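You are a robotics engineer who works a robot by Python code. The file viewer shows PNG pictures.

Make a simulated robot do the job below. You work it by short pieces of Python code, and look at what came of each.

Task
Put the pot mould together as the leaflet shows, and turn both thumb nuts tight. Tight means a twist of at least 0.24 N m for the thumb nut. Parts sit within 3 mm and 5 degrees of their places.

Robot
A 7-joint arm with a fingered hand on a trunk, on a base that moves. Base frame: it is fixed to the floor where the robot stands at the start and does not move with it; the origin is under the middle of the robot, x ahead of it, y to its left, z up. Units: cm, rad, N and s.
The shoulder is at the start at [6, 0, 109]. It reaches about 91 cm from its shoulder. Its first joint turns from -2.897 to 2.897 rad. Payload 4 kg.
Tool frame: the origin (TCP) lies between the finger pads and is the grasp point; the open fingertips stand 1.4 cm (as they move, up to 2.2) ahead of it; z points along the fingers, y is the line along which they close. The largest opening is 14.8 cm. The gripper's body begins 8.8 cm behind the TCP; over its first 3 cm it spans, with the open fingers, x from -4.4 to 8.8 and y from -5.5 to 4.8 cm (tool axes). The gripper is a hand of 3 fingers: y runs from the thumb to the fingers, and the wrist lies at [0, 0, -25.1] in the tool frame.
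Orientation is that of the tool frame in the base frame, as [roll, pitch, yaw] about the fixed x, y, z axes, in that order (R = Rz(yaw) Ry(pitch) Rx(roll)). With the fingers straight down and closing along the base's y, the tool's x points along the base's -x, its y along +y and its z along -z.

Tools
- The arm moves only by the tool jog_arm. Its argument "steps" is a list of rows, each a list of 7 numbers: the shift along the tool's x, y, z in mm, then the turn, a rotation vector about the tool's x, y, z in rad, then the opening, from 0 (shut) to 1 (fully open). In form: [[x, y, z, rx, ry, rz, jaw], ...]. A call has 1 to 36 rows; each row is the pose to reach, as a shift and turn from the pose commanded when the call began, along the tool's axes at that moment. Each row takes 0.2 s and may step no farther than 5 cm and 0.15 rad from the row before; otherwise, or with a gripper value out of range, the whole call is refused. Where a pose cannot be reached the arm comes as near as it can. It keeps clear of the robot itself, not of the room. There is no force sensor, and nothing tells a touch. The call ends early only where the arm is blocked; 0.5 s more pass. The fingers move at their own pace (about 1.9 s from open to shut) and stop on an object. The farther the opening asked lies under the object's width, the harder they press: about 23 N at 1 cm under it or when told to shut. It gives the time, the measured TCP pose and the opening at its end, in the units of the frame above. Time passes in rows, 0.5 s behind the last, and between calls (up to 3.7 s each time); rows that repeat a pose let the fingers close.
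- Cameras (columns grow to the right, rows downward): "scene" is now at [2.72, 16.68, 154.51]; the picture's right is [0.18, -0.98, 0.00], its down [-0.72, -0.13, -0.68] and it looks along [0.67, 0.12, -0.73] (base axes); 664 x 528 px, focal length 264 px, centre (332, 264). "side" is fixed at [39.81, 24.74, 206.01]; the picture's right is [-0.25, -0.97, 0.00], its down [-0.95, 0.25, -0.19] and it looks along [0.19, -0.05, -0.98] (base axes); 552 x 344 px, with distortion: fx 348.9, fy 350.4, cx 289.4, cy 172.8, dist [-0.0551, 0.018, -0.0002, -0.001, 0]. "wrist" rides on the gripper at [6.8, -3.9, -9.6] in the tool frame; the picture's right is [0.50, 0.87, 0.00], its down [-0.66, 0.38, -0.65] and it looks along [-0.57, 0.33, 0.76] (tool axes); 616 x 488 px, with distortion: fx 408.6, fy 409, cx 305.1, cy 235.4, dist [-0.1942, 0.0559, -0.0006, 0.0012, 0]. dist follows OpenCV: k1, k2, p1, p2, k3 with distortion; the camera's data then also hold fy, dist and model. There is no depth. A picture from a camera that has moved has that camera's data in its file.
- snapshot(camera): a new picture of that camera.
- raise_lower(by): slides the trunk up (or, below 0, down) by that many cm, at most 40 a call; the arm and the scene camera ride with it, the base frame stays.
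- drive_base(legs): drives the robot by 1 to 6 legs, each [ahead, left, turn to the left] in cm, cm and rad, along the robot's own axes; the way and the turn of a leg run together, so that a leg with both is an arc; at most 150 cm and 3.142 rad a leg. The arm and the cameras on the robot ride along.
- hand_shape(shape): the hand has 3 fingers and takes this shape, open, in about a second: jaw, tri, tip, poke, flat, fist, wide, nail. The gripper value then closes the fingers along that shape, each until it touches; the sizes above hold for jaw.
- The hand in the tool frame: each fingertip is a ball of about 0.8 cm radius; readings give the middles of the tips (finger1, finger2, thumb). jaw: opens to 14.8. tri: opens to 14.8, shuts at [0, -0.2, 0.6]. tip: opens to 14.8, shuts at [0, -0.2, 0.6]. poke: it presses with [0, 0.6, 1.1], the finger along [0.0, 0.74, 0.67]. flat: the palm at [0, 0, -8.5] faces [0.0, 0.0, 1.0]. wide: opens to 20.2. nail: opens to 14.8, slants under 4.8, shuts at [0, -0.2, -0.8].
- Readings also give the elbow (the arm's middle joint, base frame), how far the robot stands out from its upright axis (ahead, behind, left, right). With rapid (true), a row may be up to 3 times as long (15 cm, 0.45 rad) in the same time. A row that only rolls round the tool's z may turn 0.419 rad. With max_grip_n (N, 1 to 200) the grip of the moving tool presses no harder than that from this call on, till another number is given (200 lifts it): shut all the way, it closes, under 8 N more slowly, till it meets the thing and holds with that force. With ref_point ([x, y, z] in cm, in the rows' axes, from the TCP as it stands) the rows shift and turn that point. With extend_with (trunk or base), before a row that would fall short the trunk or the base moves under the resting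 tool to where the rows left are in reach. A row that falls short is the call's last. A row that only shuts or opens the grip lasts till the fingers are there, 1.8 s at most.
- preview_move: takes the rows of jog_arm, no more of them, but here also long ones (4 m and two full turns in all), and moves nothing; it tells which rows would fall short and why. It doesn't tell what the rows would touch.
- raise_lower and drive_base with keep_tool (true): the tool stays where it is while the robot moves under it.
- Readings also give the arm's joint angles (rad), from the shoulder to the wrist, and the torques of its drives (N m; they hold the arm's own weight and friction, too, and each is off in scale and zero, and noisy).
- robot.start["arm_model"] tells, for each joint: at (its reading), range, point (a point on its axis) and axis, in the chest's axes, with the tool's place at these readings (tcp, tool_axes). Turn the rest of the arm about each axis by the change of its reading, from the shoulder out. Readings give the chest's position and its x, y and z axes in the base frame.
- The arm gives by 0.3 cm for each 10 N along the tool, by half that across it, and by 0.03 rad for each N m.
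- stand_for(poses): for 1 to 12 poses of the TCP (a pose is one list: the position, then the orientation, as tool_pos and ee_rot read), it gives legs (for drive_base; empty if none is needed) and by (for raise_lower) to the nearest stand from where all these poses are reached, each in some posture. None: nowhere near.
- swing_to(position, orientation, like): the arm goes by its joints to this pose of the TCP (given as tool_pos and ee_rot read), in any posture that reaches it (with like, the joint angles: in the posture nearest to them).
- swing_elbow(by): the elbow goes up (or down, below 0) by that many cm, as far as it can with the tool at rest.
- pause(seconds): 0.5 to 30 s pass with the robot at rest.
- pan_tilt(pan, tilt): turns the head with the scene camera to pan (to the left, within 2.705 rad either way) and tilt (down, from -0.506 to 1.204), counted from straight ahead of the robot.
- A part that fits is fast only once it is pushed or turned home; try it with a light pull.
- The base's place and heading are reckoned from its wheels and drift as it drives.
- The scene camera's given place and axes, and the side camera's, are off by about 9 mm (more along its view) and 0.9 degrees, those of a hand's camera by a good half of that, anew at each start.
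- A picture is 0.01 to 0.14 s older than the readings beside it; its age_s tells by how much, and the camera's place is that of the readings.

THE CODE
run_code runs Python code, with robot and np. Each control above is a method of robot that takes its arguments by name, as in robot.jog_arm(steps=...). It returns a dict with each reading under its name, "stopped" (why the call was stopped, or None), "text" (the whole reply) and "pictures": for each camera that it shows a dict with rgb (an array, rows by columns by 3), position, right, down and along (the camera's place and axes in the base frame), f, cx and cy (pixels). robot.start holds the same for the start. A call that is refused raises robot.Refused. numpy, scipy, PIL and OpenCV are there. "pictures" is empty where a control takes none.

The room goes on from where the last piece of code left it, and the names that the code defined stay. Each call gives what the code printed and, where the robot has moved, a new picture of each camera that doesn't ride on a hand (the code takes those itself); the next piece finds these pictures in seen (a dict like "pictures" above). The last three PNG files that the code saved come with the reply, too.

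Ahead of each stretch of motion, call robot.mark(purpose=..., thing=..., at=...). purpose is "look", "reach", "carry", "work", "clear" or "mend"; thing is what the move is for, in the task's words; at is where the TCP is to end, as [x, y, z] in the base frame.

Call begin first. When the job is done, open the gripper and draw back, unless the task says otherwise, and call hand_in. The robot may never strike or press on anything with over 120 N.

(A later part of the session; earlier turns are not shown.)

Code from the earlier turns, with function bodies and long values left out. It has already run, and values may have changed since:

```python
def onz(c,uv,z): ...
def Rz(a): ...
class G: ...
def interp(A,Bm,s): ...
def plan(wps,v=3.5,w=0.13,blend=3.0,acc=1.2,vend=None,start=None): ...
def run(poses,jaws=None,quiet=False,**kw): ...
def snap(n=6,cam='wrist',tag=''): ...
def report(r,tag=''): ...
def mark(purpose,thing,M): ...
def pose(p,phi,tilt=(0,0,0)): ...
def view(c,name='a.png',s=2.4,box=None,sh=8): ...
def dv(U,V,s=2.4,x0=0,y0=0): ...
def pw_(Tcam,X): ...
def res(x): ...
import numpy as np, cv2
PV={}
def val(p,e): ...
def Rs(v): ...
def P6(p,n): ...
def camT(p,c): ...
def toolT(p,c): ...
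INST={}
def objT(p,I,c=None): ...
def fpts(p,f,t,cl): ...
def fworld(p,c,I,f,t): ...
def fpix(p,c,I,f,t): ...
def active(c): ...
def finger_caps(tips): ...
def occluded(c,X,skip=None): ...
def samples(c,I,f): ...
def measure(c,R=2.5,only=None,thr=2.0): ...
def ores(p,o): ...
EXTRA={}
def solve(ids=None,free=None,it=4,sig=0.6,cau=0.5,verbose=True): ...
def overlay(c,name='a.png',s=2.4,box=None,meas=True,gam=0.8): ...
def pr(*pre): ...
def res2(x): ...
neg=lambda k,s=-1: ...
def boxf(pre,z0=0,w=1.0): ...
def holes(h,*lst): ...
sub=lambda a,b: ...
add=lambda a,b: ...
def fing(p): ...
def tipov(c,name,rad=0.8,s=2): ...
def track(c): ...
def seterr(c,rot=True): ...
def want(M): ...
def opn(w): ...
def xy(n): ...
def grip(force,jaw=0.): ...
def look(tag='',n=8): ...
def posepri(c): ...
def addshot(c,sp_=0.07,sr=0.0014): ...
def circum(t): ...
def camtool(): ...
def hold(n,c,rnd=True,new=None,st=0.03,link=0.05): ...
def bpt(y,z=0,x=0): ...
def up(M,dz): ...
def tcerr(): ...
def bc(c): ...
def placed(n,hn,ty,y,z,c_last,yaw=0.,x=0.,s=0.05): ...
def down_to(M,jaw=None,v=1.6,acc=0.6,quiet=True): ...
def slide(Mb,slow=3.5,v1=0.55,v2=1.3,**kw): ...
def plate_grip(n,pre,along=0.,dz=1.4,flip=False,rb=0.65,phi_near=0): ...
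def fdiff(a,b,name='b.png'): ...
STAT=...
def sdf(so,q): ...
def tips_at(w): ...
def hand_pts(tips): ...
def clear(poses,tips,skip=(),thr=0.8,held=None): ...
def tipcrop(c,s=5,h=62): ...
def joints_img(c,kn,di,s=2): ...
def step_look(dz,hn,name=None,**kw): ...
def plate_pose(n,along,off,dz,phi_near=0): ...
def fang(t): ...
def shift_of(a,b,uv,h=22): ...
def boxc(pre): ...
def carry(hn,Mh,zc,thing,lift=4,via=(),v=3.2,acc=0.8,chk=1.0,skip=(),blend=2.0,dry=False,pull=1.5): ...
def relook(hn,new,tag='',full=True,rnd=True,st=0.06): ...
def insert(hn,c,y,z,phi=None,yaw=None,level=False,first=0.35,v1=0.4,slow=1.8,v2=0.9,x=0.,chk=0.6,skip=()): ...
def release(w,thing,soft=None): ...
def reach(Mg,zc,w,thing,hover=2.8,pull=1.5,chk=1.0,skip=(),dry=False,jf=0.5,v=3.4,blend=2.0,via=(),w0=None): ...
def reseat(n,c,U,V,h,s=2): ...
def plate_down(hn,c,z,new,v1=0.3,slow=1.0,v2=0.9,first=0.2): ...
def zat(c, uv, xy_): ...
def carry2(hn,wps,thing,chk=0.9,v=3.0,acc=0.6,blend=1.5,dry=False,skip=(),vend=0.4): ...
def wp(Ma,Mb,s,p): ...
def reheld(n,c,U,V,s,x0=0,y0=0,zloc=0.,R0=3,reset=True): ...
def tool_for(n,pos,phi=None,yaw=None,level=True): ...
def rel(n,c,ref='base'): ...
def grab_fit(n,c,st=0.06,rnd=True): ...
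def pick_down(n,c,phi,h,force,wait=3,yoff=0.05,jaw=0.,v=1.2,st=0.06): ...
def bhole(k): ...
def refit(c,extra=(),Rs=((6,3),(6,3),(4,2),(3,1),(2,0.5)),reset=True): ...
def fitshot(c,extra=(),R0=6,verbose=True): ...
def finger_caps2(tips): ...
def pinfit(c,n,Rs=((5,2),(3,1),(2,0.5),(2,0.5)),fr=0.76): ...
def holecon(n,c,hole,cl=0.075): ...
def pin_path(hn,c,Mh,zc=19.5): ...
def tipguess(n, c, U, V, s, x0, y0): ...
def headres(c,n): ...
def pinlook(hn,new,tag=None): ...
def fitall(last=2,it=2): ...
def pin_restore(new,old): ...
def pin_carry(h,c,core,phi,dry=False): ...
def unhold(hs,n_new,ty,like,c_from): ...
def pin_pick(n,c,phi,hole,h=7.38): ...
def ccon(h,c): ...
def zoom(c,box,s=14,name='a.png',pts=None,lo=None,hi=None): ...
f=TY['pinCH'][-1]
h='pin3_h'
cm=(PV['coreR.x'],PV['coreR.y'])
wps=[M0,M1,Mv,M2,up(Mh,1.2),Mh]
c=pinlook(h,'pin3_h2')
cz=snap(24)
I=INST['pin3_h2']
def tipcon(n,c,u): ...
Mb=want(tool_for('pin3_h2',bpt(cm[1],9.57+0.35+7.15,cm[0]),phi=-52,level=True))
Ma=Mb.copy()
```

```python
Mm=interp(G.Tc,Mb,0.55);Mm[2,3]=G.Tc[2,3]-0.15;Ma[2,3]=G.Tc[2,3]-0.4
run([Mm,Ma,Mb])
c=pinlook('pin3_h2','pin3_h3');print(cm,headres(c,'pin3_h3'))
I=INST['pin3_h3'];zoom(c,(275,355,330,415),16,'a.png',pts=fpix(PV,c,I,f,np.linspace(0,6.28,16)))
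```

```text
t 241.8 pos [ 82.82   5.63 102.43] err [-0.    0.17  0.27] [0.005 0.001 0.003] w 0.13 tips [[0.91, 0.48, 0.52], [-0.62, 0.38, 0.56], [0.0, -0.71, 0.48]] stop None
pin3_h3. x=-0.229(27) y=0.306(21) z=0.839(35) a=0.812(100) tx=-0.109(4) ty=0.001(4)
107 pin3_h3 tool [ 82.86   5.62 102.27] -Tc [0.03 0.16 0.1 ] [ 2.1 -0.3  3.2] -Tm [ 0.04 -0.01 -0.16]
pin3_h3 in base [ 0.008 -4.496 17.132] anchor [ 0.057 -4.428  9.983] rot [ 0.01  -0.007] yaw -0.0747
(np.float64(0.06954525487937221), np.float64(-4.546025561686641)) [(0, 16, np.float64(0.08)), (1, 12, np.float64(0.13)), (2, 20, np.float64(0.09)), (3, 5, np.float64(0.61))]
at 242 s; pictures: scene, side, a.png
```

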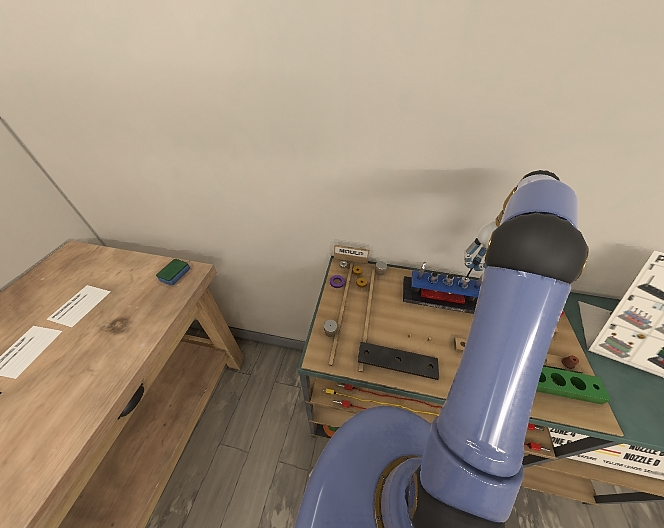

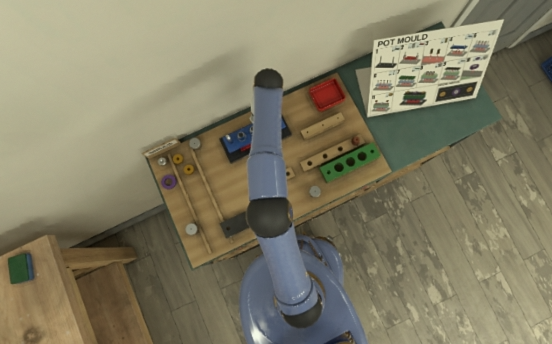

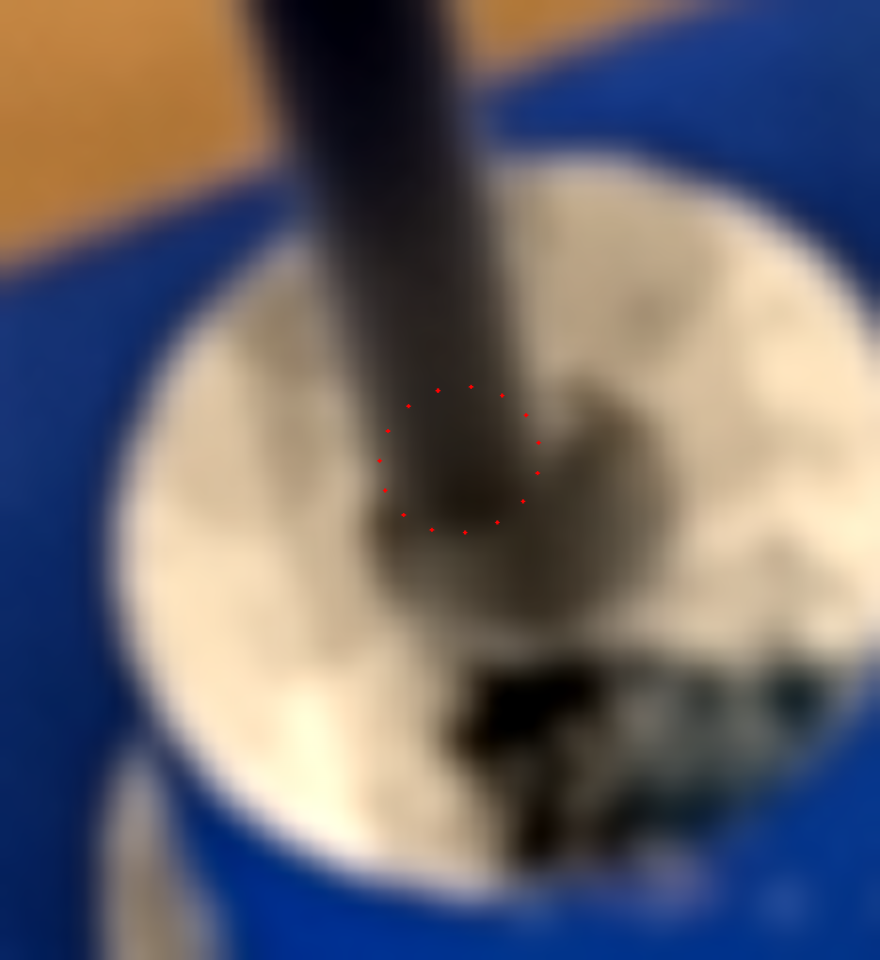

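```python
insert('pin3_h3',c,cm[1],12.02,-52,x=cm[0],level=True,v1=0.25,slow=1.0,v2=1.0,first=0.1,chk=0.3)
c=look('pin3 down');c['skip']={'pin3_h3'};fitshot(c);track(c);rel('pin3_h3',c);print(G.last['joint torques']);overlay(c,'a.png',s=5.0,box=(190,220,400,420),meas=False)
```

```text
clear {'f1tip-coreR': '0.21@91%', 'f2tip-coreR': '0.17@91%', 'thtip-coreR': '0.13@91%'}
 t 244.5 pos [82.93  5.59 97.04] err [ 0.05  0.19 -0.01] [ 0.003  0.001 -0.001] w 0.1 tips [[0.91, 0.48, 0.52], [-0.62, 0.38, 0.56], [0.0, -0.71, 0.48]] stop None
108 pin3 down tool [82.91  5.51 97.03] -Tc [ 0.03  0.1  -0.03] [ 2.1 -0.3  0.8] -Tm [-0.02 -0.08 -0.01]
pin3_h3 in base [ 0.067 -4.605 11.89 ] anchor [ 0.068 -4.605  4.74 ] rot [-0. -0.] yaw -0.0834
[-0.26, -12.32, -1.48, -8.1, -0.11, -0.1, -0.07]
at 244 s; pictures: scene, side, a.png
```

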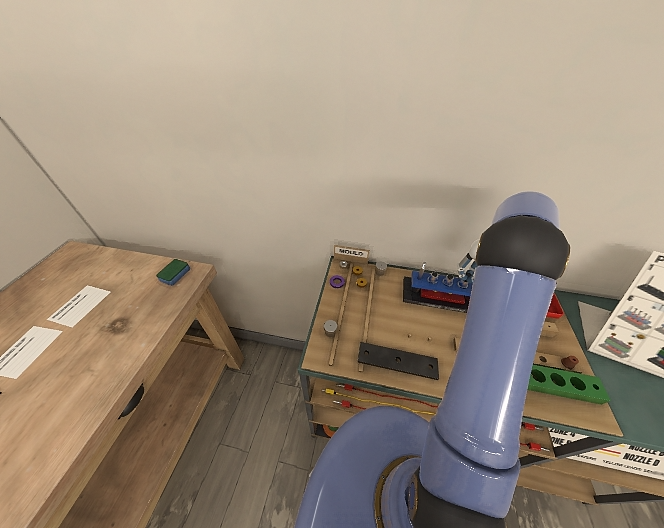

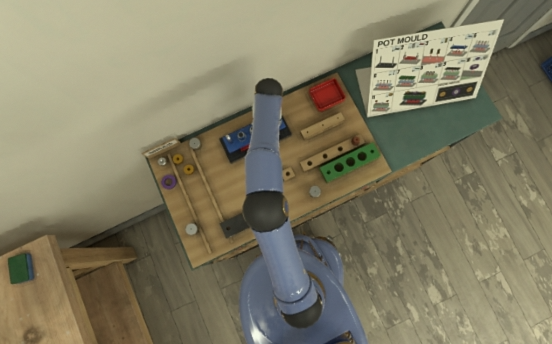

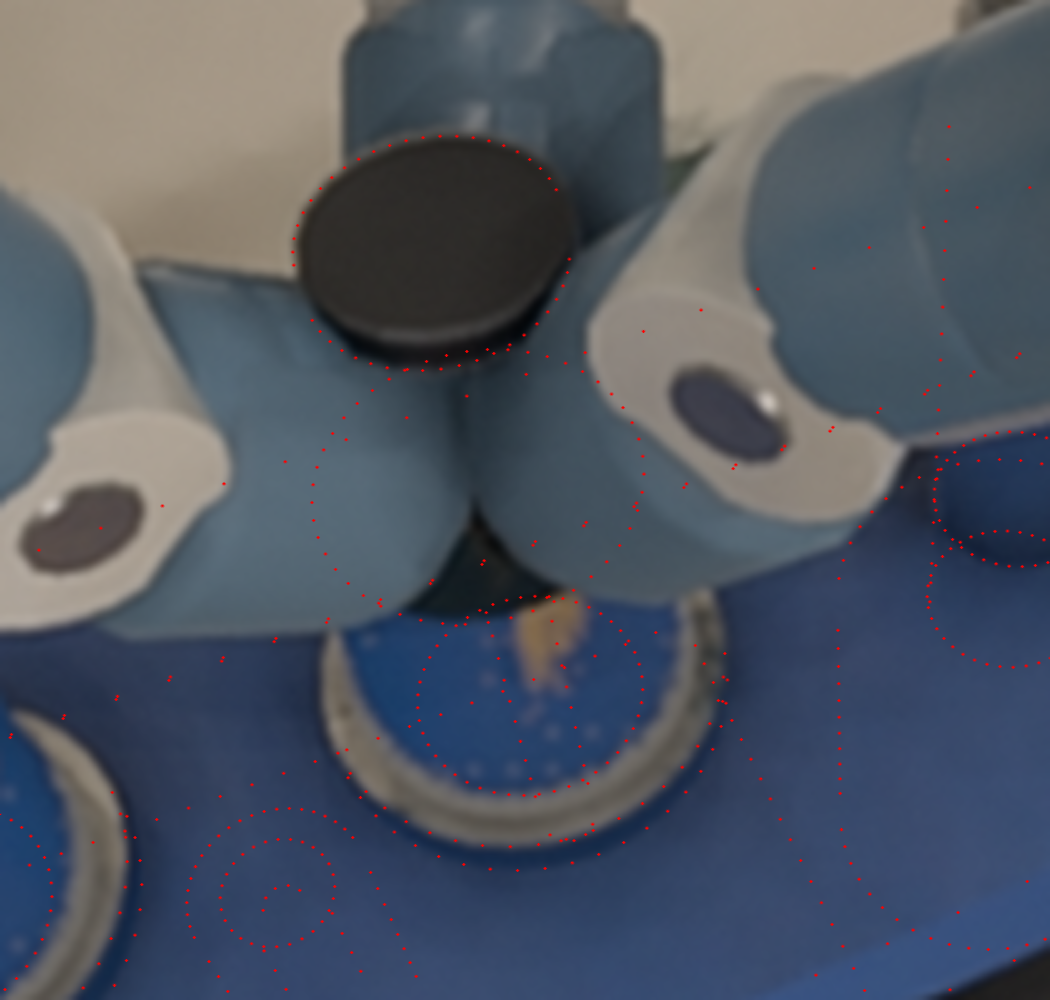

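```python
release(2.7,'ejector pin')
placed('pinR','pin3_h3','pinP',cm[1],9.88,c,x=cm[0],s=0.06)
c=look('pinR released');c['skip']={'pinR'};fitshot(c);c['skip']=set();track(c);overlay(c,'a.png',s=5.0,box=(190,220,400,420),meas=False)
for i in range(55,75):
    cc=G.shots[i]
    if cc['cam']=='wrist' and 'r' in cc: print(i,cc['tag'],cc['r']['time_s'],cc['Tc'][:3,3].round(1),cc['r']['grip_width'],cc['r']['fingertips'],cc['r']['joint torques'][1:6])
for n in ['blue_h','blue_h2','blue_h3','blue_h4','blue_h5','blue_h6','green']: pr(n+'.')
print(STAT)
```

```text
109 pinR released tool [82.91  5.5  96.99] -Tc [ 0.04  0.1  -0.07] [1.8 0.  1.2] -Tm [-0.01 -0.08 -0.04]
55 sprA hover 98.6 [80.4 30.1 91.6] 3.37 [[2.18, 1.33, 0.59], [-2.19, 1.18, 0.59], [-0.01, -2.43, 0.67]] [-12.64, -2.04, -7.5, -0.03, -0.19]
56 sprA grip 101.8 [80.3 30.1 88.6] 1.01 [[1.23, 0.65, 0.61], [-1.2, 0.62, 0.54], [-0.04, -1.35, 0.54]] [-12.52, -2.07, -7.49, -0.08, -0.09]
57 sprA_h2 105.7 [82.9 12.7 94.6] 1.11 [[1.09, 0.74, 0.54], [-1.2, 0.62, 0.54], [-0.04, -1.35, 0.54]] [-13.0, -2.17, -7.81, -0.07, -0.17]
58 sprA_h3 107.9 [82.9 12.7 91.1] 1.15 [[1.09, 0.74, 0.54], [-1.02, 0.7, 0.57], [-0.04, -1.35, 0.54]] [-12.17, -1.84, -7.91, 0.04, 0.06]
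59 sprB hover 113.7 [67.6 46.3 91.4] 3.09 [[2.05, 1.18, 0.66], [-2.05, 1.2, 0.61], [-0.03, -2.44, 0.62]] [-10.67, -1.74, -6.98, -0.04, -0.21]
60 sprB grip 116.7 [67.7 46.5 88.6] 1.05 [[1.27, 0.72, 0.57], [-1.07, 0.59, 0.6], [-0.06, -1.24, 0.63]] [-10.84, -1.88, -7.16, -0.08, -0.12]
61 sprB_h2 122.1 [82.8  8.1 94.4] 0.98 [[1.28, 0.65, 0.59], [-1.25, 0.61, 0.63], [-0.06, -1.24, 0.63]] [-13.26, -2.62, -7.74, -0.12, -0.16]
62 sprB_h3 124.1 [82.7  8.1 91.1] 0.99 [[1.28, 0.65, 0.59], [-1.25, 0.61, 0.63], [-0.06, -1.24, 0.63]] [-12.81, -2.22, -7.65, -0.04, -0.15]
63 blue hover 128.4 [73.4 17.9 89.9] 9.12 [[4.58, 2.72, 0.61], [-4.63, 2.71, 0.61], [0.05, -5.45, 0.6]] [-10.0, -1.71, -6.65, -0.03, -0.17]
64 blue grip 131.7 [73.4 18.  87.4] 6.57 [[2.89, 1.98, 0.45], [-2.72, 2.06, 0.47], [0.02, -4.58, 0.6]] [-9.51, -1.91, -5.42, -0.27, 0.57]
65 blue lift 133.0 [73.4 18.  88.4] 6.67 [[2.92, 1.92, 0.51], [-2.84, 1.86, 0.43], [-0.01, -4.7, 0.59]] [-11.27, -2.15, -8.14, -0.08, -0.06]
66 blue over 136.9 [ 84.3  10.3 102.3] 6.67 [[2.92, 1.92, 0.51], [-2.84, 1.86, 0.43], [-0.01, -4.7, 0.59]] [-14.59, -2.63, -9.69, -0.13, -0.03]
67 blue on tips 139.0 [84.3 10.3 99.9] 6.67 [[2.92, 1.92, 0.51], [-2.84, 1.86, 0.43], [-0.01, -4.7, 0.59]] [-14.12, -2.69, -10.06, -0.04, 0.03]
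68 blue_h5 140.7 [84.4 10.3 98.2] 6.71 [[2.92, 1.92, 0.51], [-2.84, 1.86, 0.43], [-0.01, -4.7, 0.59]] [-14.59, -2.75, -9.58, -0.09, -0.03]
69 blue_h6 142.8 [84.4 10.3 93.1] 6.72 [[2.92, 1.92, 0.51], [-2.84, 1.86, 0.43], [-0.01, -4.7, 0.59]] [-13.94, -2.74, -9.56, -0.2, -0.26]
70 core1 hover 148.7 [65.7 -2.4 93.1] 3.59 [[2.12, 1.35, 0.58], [-2.35, 1.35, 0.59], [-0.04, -2.64, 0.58]] [-9.15, -0.91, -7.2, -0.06, -0.21]
71 core1 grip 151.9 [65.6 -2.5 89.7] 1.83 [[1.48, 0.88, 0.44], [-1.41, 0.93, 0.55], [0.01, -1.49, 0.49]] [-10.1, -1.33, -7.25, -0.11, -0.09]
72 core1_h2 155.6 [83.  14.8 97.3] 1.75 [[1.48, 0.88, 0.44], [-1.41, 0.93, 0.55], [0.01, -1.49, 0.49]] [-13.24, -1.01, -8.72, -0.12, -0.19]
73 core1_h3 157.5 [83.1 14.7 95.4] 1.74 [[1.48, 0.88, 0.44], [-1.41, 0.93, 0.55], [0.01, -1.49, 0.49]] [-13.23, -1.09, -8.77, -0.12, -0.09]
74 core1 released 159.2 [83.1 14.7 95.3] 3.52 [[2.24, 1.32, 0.66], [-2.19, 1.3, 0.63], [-0.02, -2.45, 0.61]] [-12.58, -0.96, -8.53, -0.1, -0.11]
blue_h. x=0.011(10) y=-1.282(10) z=-1.464(37) a=1.571(1) tx=-0.004(3) ty=0.000(1)
blue_h2. x=0.014(11) y=-1.390(10) z=-1.489(37) a=1.571(1) tx=0.005(4) ty=-0.001(1)
blue_h3. x=0.010(11) y=-1.403(10) z=-1.521(37) a=1.571(1) tx=-0.001(4) ty=-0.002(1)
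blue_h4. x=0.010(11) y=-1.389(10) z=-1.522(37) a=1.571(1) tx=0.010(4) ty=-0.002(1)
blue_h5. x=0.014(11) y=-1.406(10) z=-1.542(37) a=1.571(1) tx=0.003(4) ty=-0.002(1)
blue_h6. x=0.002(11) y=-1.420(10) z=-1.541(37) a=1.571(1) tx=0.002(4) ty=0.000(1)
green. x=59.664(16) y=-14.930(14) a=-0.015(1)
[('b', 93.4, 41.3, 0, 6.7, 0.7, 12.4), ('b', 85.6, -19.4, 0, 2.5, 8.6, 10.6), ('b', 65.65, -11.3, 0, 1.3, 3.4, 24.2), ('c', 65.45, -20.3, 0, 4.2, 1.45), ('b', 65.8, 6.3, 0, 1.6, 3.6, 3.6)]
at 246 s; pictures: scene, side, a.png
```

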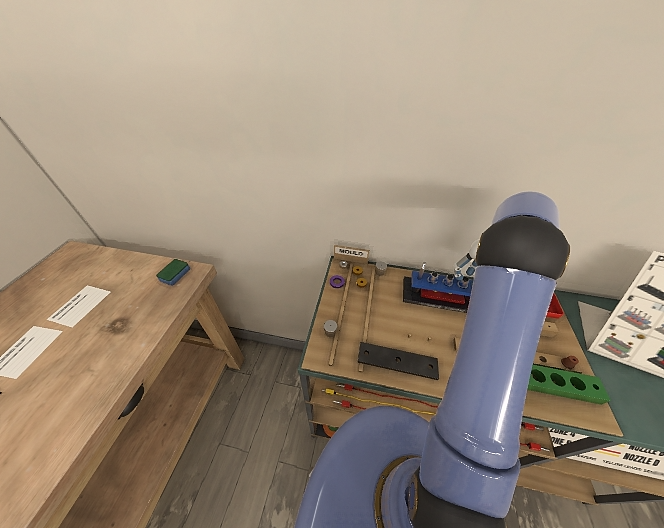

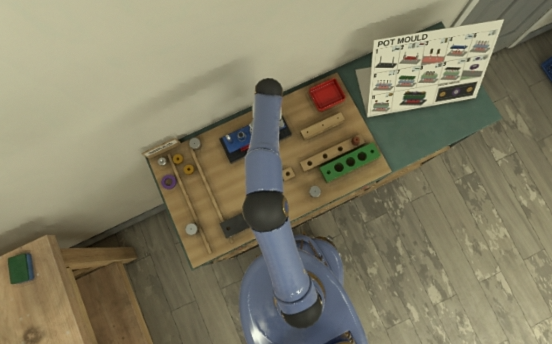

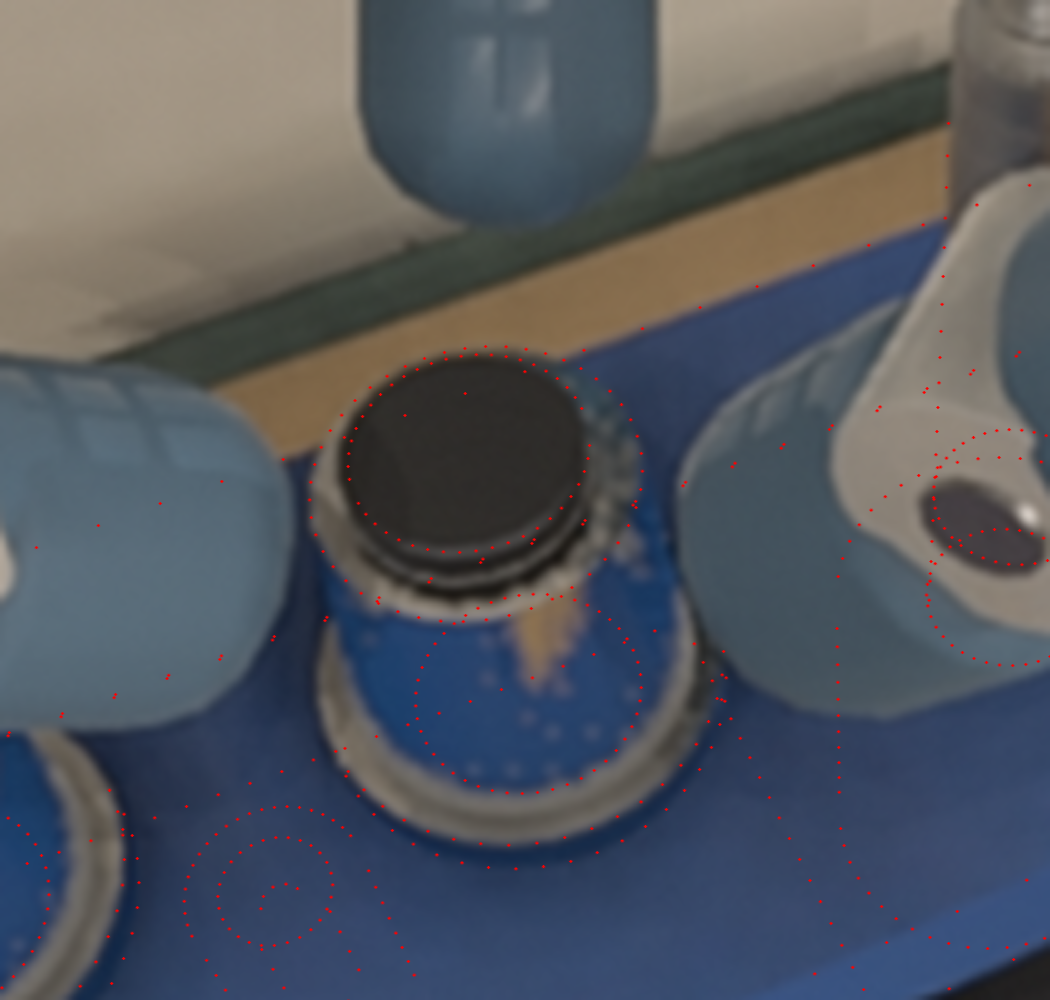

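```python
c79=G.shots[79]
for U,V in((600,822),(300,815),(1030,812),(600,660)): print(onz(bc(c79),dv(U,V,2.0),PV['zt']+1.38))
STAT[2]=('b',65.65,-11.3,0,1.38,3.3,24.2)
def plate_pose2(n,along,off,dz):
    # finger 2 on the far side, finger 1 and thumb on the near side
    M=objT(PV,INST[n]);a=np.arctan2(M[1,0],M[0,0])
    p=M[:3,3]+Rz(a)@[-off,along,0];p[2]=PV['zt']+dz
    return pose(p,np.degrees(a)-30)
tcerr();Mg=want(plate_pose2('green',0,1.32,2.68));print(Mg[:3,3])
reach(Mg,PV['zt']+17,8.7,'green plate',hover=3.0,jf=1.6,chk=0.9,dry=True,w0=2.7)
```

```text
[ 63.774 -14.572  87.385]
[63.746 -8.685 87.385]
[ 63.636 -23.139  87.385]
[ 67.36  -14.524  87.385]
[ 58.303 -14.973  88.638]
clear {'f1tip-coreR': '0.34@0%', 'f1tip-pinR': '0.38@0%', 'f2tip-coreR': '0.76@0%', 'thtip-coreR': '0.64@0%'}
clear {'f1tip-green': '0.37@97%', 'f1-green': '0.24@99%', 'f2tip-green': '0.22@97%', 'f2tip-corerack': '0.05@99%', 'f2-green': '0.18@99%', 'f2-corerack': '0.49@99%', 'thtip-green': '0.37@97%', 'th-green': '0.24@99%'}
at 246 s; pictures: none, as the robot has not moved
```

```python
STAT[2]=('b',65.6,-11.3,0,1.38,3.65,24.2)
Mg=want(plate_pose2('green',0,1.32,2.82))
reach(Mg,PV['zt']+17,8.7,'green plate',hover=3.0,jf=1.6,chk=0.3,w0=2.7)
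c=look('green hover');fitshot(c,['green']);fitall(1,2);pr('green.','gr_');track(c);overlay(c,'a.png',s=2.0,meas=True)
```

```text
clear {}
clear {'f1-green': '0.24@99%', 'f2tip-green': '0.22@97%', 'f2tip-corerack': '0.06@99%', 'f2-green': '0.18@99%', 'th-green': '0.24@99%'}
 t 249.7 pos [ 58.3  -14.88  91.91] err [-0.    0.1   0.13] [-0.003 -0.003 -0.005] w 8.66 tips [[4.48, 2.62, 0.6], [-4.43, 2.6, 0.61], [0.01, -5.05, 0.61]] stop None
fit n 33514 median 0.22 px >1px 0.07
green. x=59.652(15) y=-14.922(13) a=-0.014(1)
gr_ L=20.982(15) W=5.551(9) h=2.959(9) r1=0.635(7) r2=1.629(3)
110 green hover tool [ 58.23 -14.87  91.95] -Tc [-0.08  0.1   0.17] [-2.4 -4.1 -3.5] -Tm [-0.07  0.01  0.04]
at 250 s; pictures: scene, side, a.png
```

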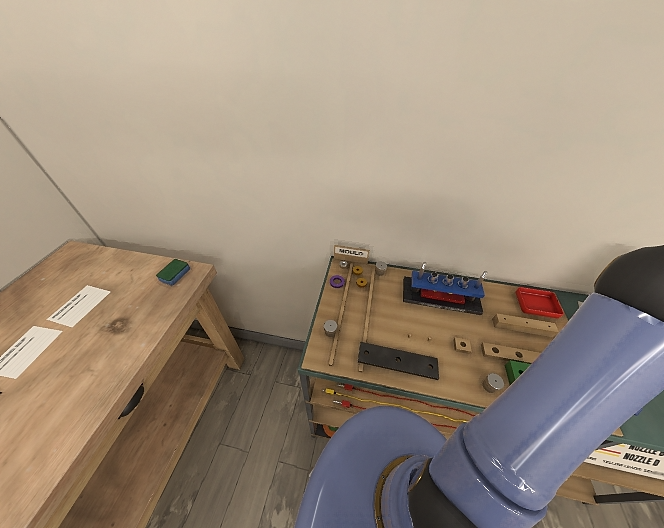

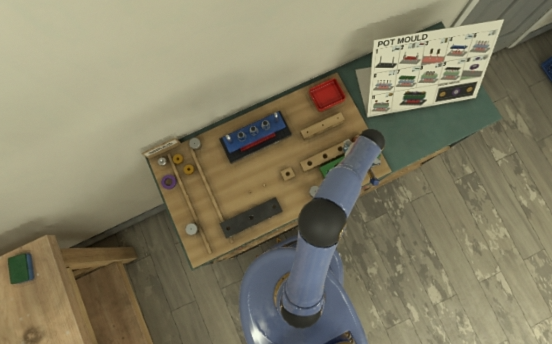

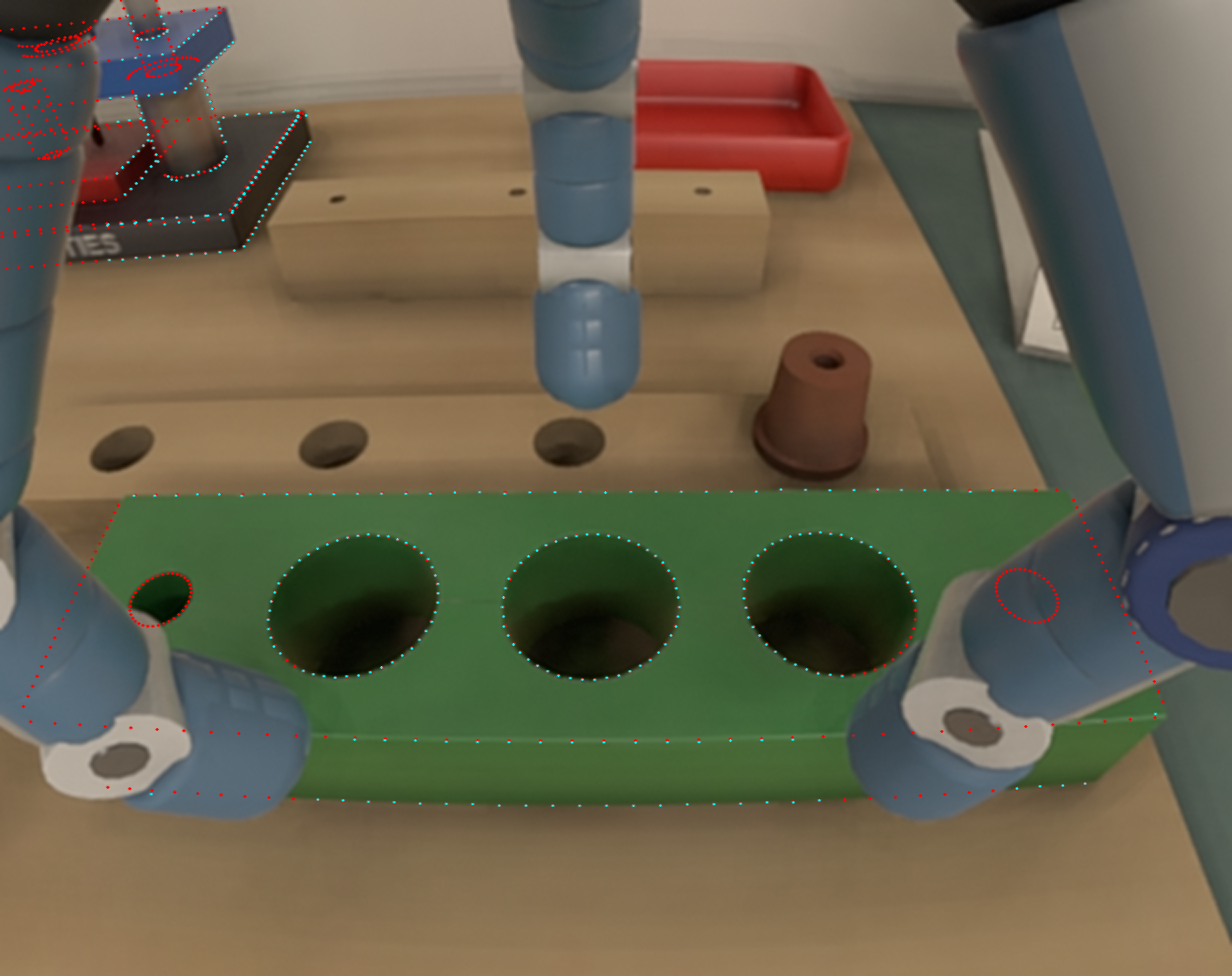

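```python
seterr(c);Mg=want(plate_pose2('green',0,1.32,2.8))
ps,_=plan([Mg],v=1.0,acc=0.5,vend=0.3)
run(ps+[Mg]*7,[G.jaw]*len(ps)+[opn(6.2)]*7,max_grip_n=28)
c=look('green grip');c['load']=True;posepri(c);grab_fit('green',c,st=0.03,rnd=False);track(c);print(G.last['joint torques']);overlay(c,'a.png',s=2.0,meas=True)
```

```text
t 253.2 pos [ 58.47 -14.72  88.69] err [0.06 0.29 0.06] [-0.004  0.     0.002] w 6.69 tips [[3.27, 1.74, 0.41], [-4.09, 2.47, 0.54], [0.02, -3.84, 0.53]] stop None
green_h. x=1.326(11) y=0.560(8) z=-2.575(10) a=0.541(2) tx=0.003(2) ty=-0.008(2)
111 green grip tool [ 58.47 -14.8   88.59] -Tc [ 0.06  0.2  -0.03] [-4.2  0.7  3.3] -Tm [ 0.   -0.08 -0.1 ]
[0.11, -10.84, -1.82, -8.46, -0.02, -0.46, 0.02]
at 253 s; pictures: scene, side, a.png
```

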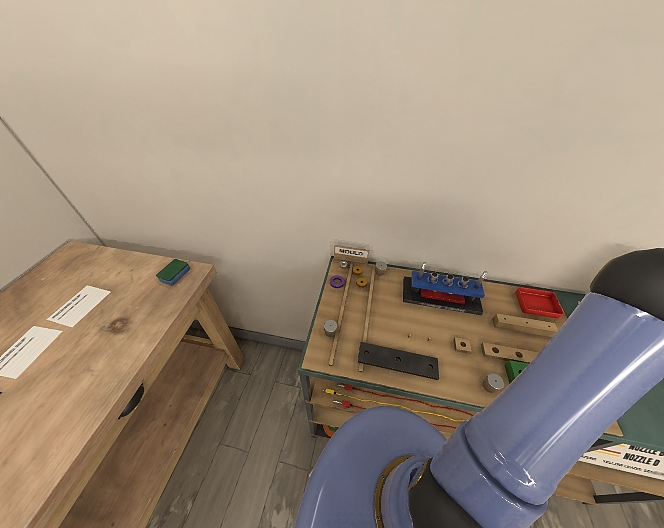

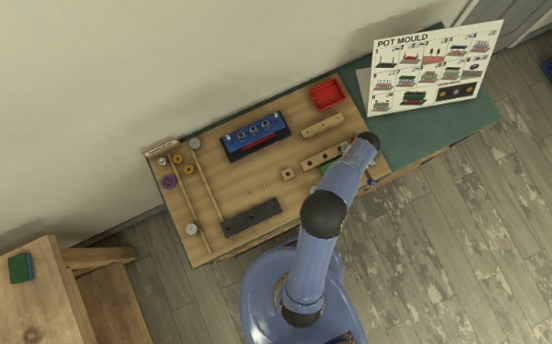

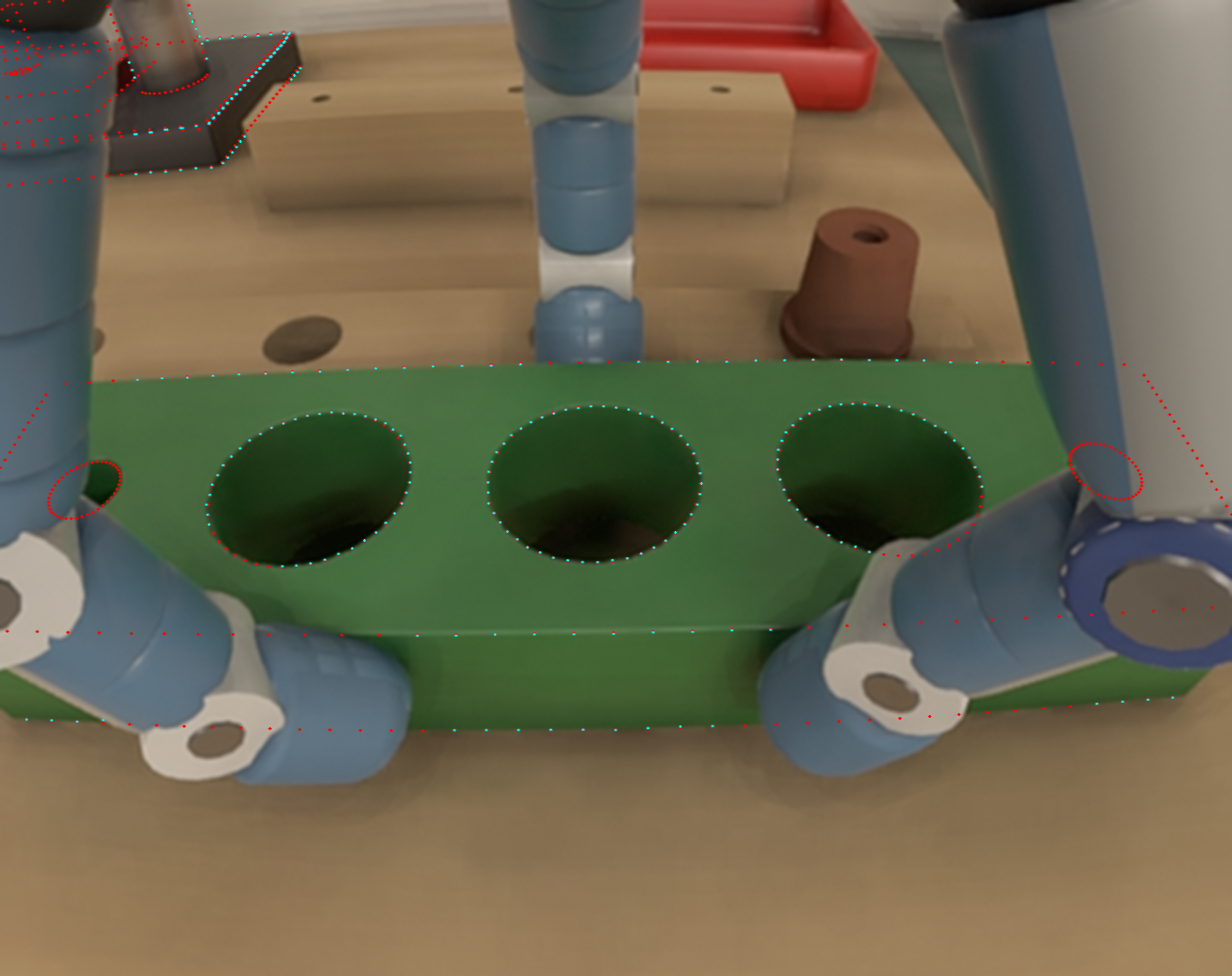

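```python
mark('carry','green plate',bpt(0,18))
run([up(G.Tc,0.3),up(G.Tc,0.7),up(G.Tc,1.2)])
def plook(hn,new,tag=None,n=6):
    c=look(tag or new,n);c['load']=True;posepri(c);hold(hn,c,rnd=False,new=new,st=0.06);fitshot(c,[new]);track(c);pr(new+'.');rel(new,c);print(G.last['joint torques'],G.last['time_s']);return c
c=plook('green_h','green_h2');overlay(c,'a.png',s=2.0,meas=True)
```

```text
t 254.3 pos [ 58.33 -14.85  89.88] err [-0.08  0.15  0.05] [-0.004  0.002  0.   ] w 6.69 tips [[3.27, 1.74, 0.41], [-4.09, 2.47, 0.54], [0.04, -3.89, 0.48]] stop None
112 green_h2 tool [ 58.34 -14.9   89.86] -Tc [-0.07  0.1   0.03] [-4.5  2.3 -1.3] -Tm [ 0.02 -0.05 -0.02]
green_h2. x=1.305(12) y=0.624(9) z=-2.704(10) a=0.531(2) tx=0.040(2) ty=0.002(2)
green_h2 in base [-22.798 -25.791   1.142] anchor  rot [ 0.033 -0.012] yaw 0.0091
[-0.41, -13.32, -2.01, -9.9, -0.08, -0.18, -0.07] 254.3
at 254 s; pictures: scene, side, a.png
```

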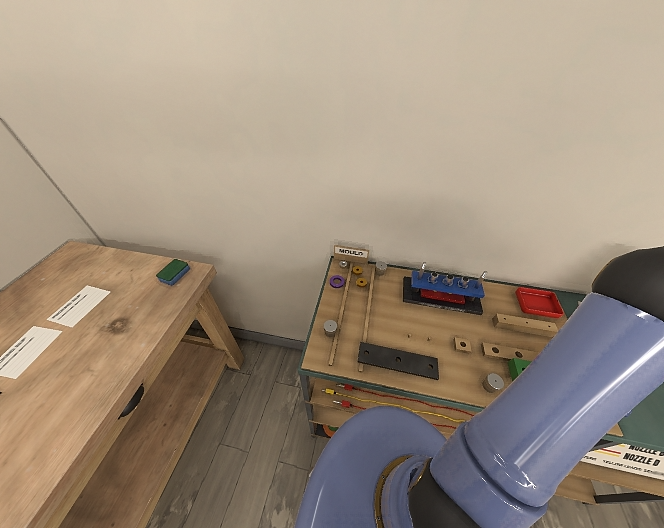

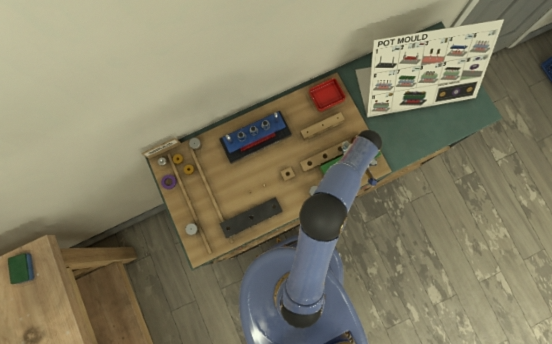

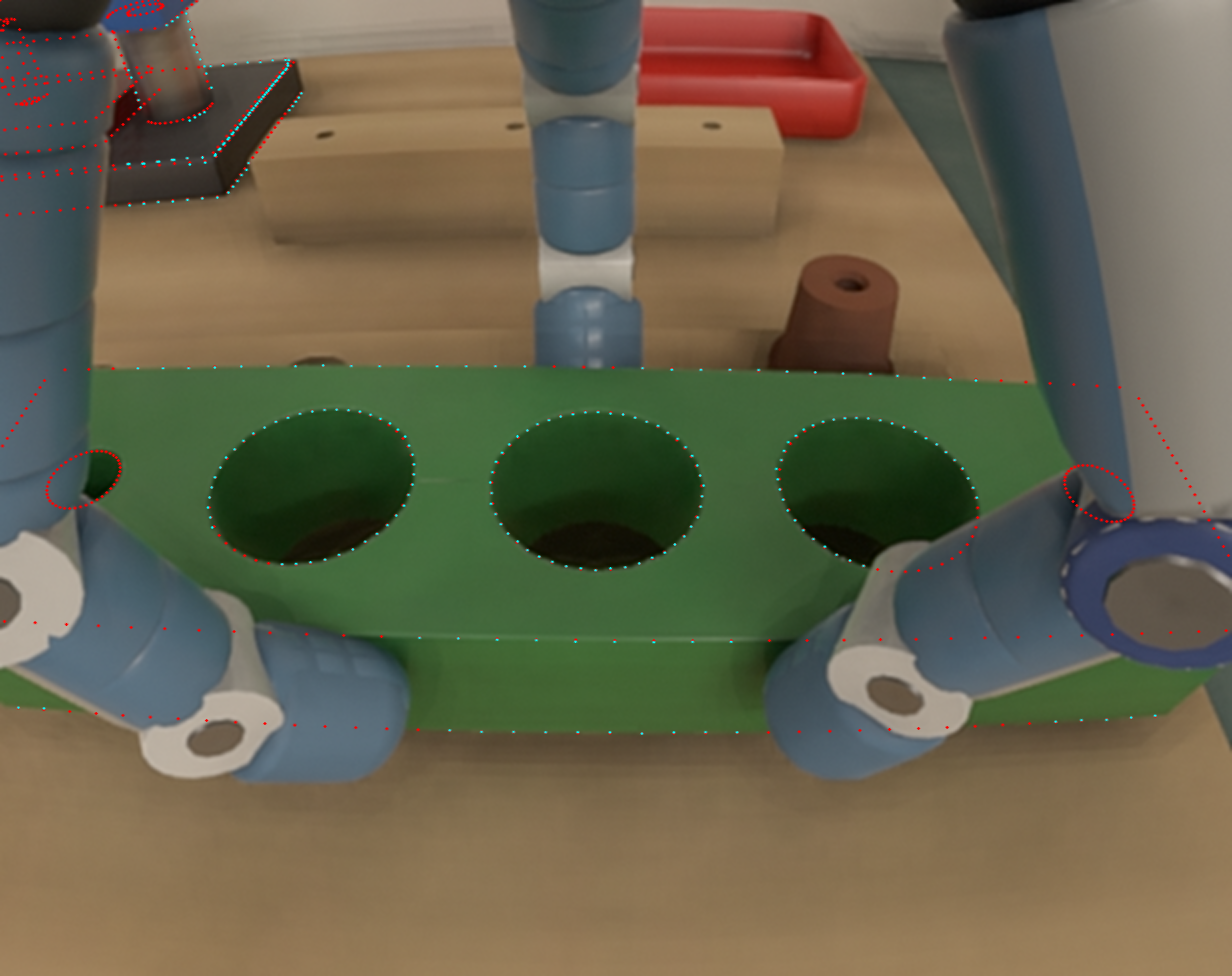

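```python
r=robot.pause(seconds=1.0);G.last=r;report(r)
c=plook('green_h2','green_h3')
```

```text
t 255.3 pos [ 58.42 -14.78  89.85] err [0.01 0.23 0.02] [ 0.001 -0.001 -0.003] w 6.71 tips [[3.27, 1.74, 0.41], [-4.11, 2.43, 0.59], [0.04, -3.89, 0.48]] stop None
113 green_h3 tool [ 58.43 -14.86  89.87] -Tc [0.02 0.14 0.04] [-0.  -2.1 -1.6] -Tm [ 0.01 -0.08  0.02]
green_h3. x=1.235(12) y=0.744(9) z=-2.843(11) a=0.532(2) tx=0.071(2) ty=0.023(2)
green_h3 in base [-22.703 -25.596   1.019] anchor  rot [ 0.076 -0.014] yaw 0.0097
[-0.14, -13.33, -1.94, -9.63, -0.08, -0.2, -0.07] 255.3
at 255 s; pictures: scene, side
```

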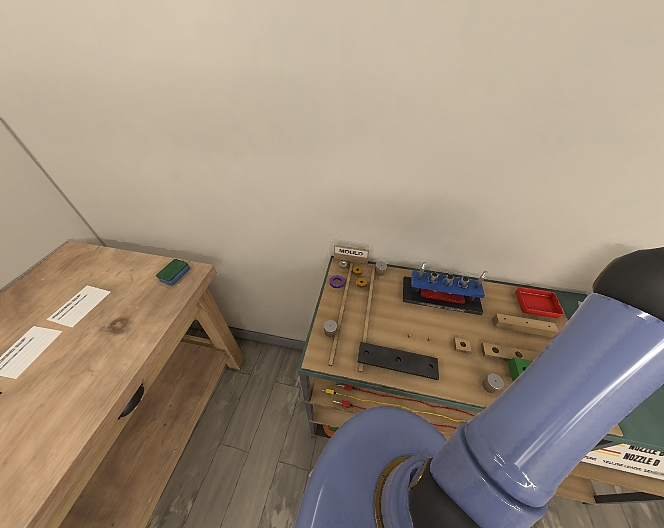

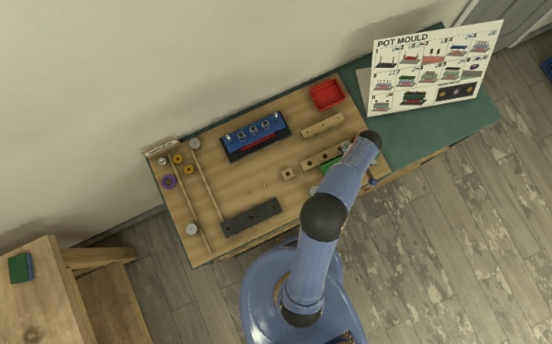

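```python
mark('mend','green plate',up(G.Tc,-1.15))
M=G.Tc.copy();run([up(M,-0.4),up(M,-0.8),up(M,-1.1)])
c=plook('green_h3','green_h4');overlay(c,'a.png',s=2.0,meas=True)
```

```text
t 256.4 pos [ 58.5  -14.83  88.96] err [0.1  0.18 0.23] [-0.002 -0.004 -0.001] w 6.72 tips [[3.12, 1.68, 0.46], [-4.11, 2.43, 0.59], [0.04, -3.81, 0.52]] stop None
114 green_h4 tool [ 58.53 -14.93  88.92] -Tc [0.12 0.08 0.19] [-4.  -2.6 -1.7] -Tm [ 0.02 -0.1  -0.04]
green_h4. x=1.338(11) y=0.661(8) z=-2.909(10) a=0.530(2) tx=0.006(2) ty=-0.012(2)
green_h4 in base [-22.553 -25.794   0.009] anchor  rot [-0.002 -0.012] yaw 0.0084
[0.03, -10.95, -1.29, -7.44, -0.07, 0.28, -0.1] 256.4
at 256 s; pictures: scene, side, a.png
```

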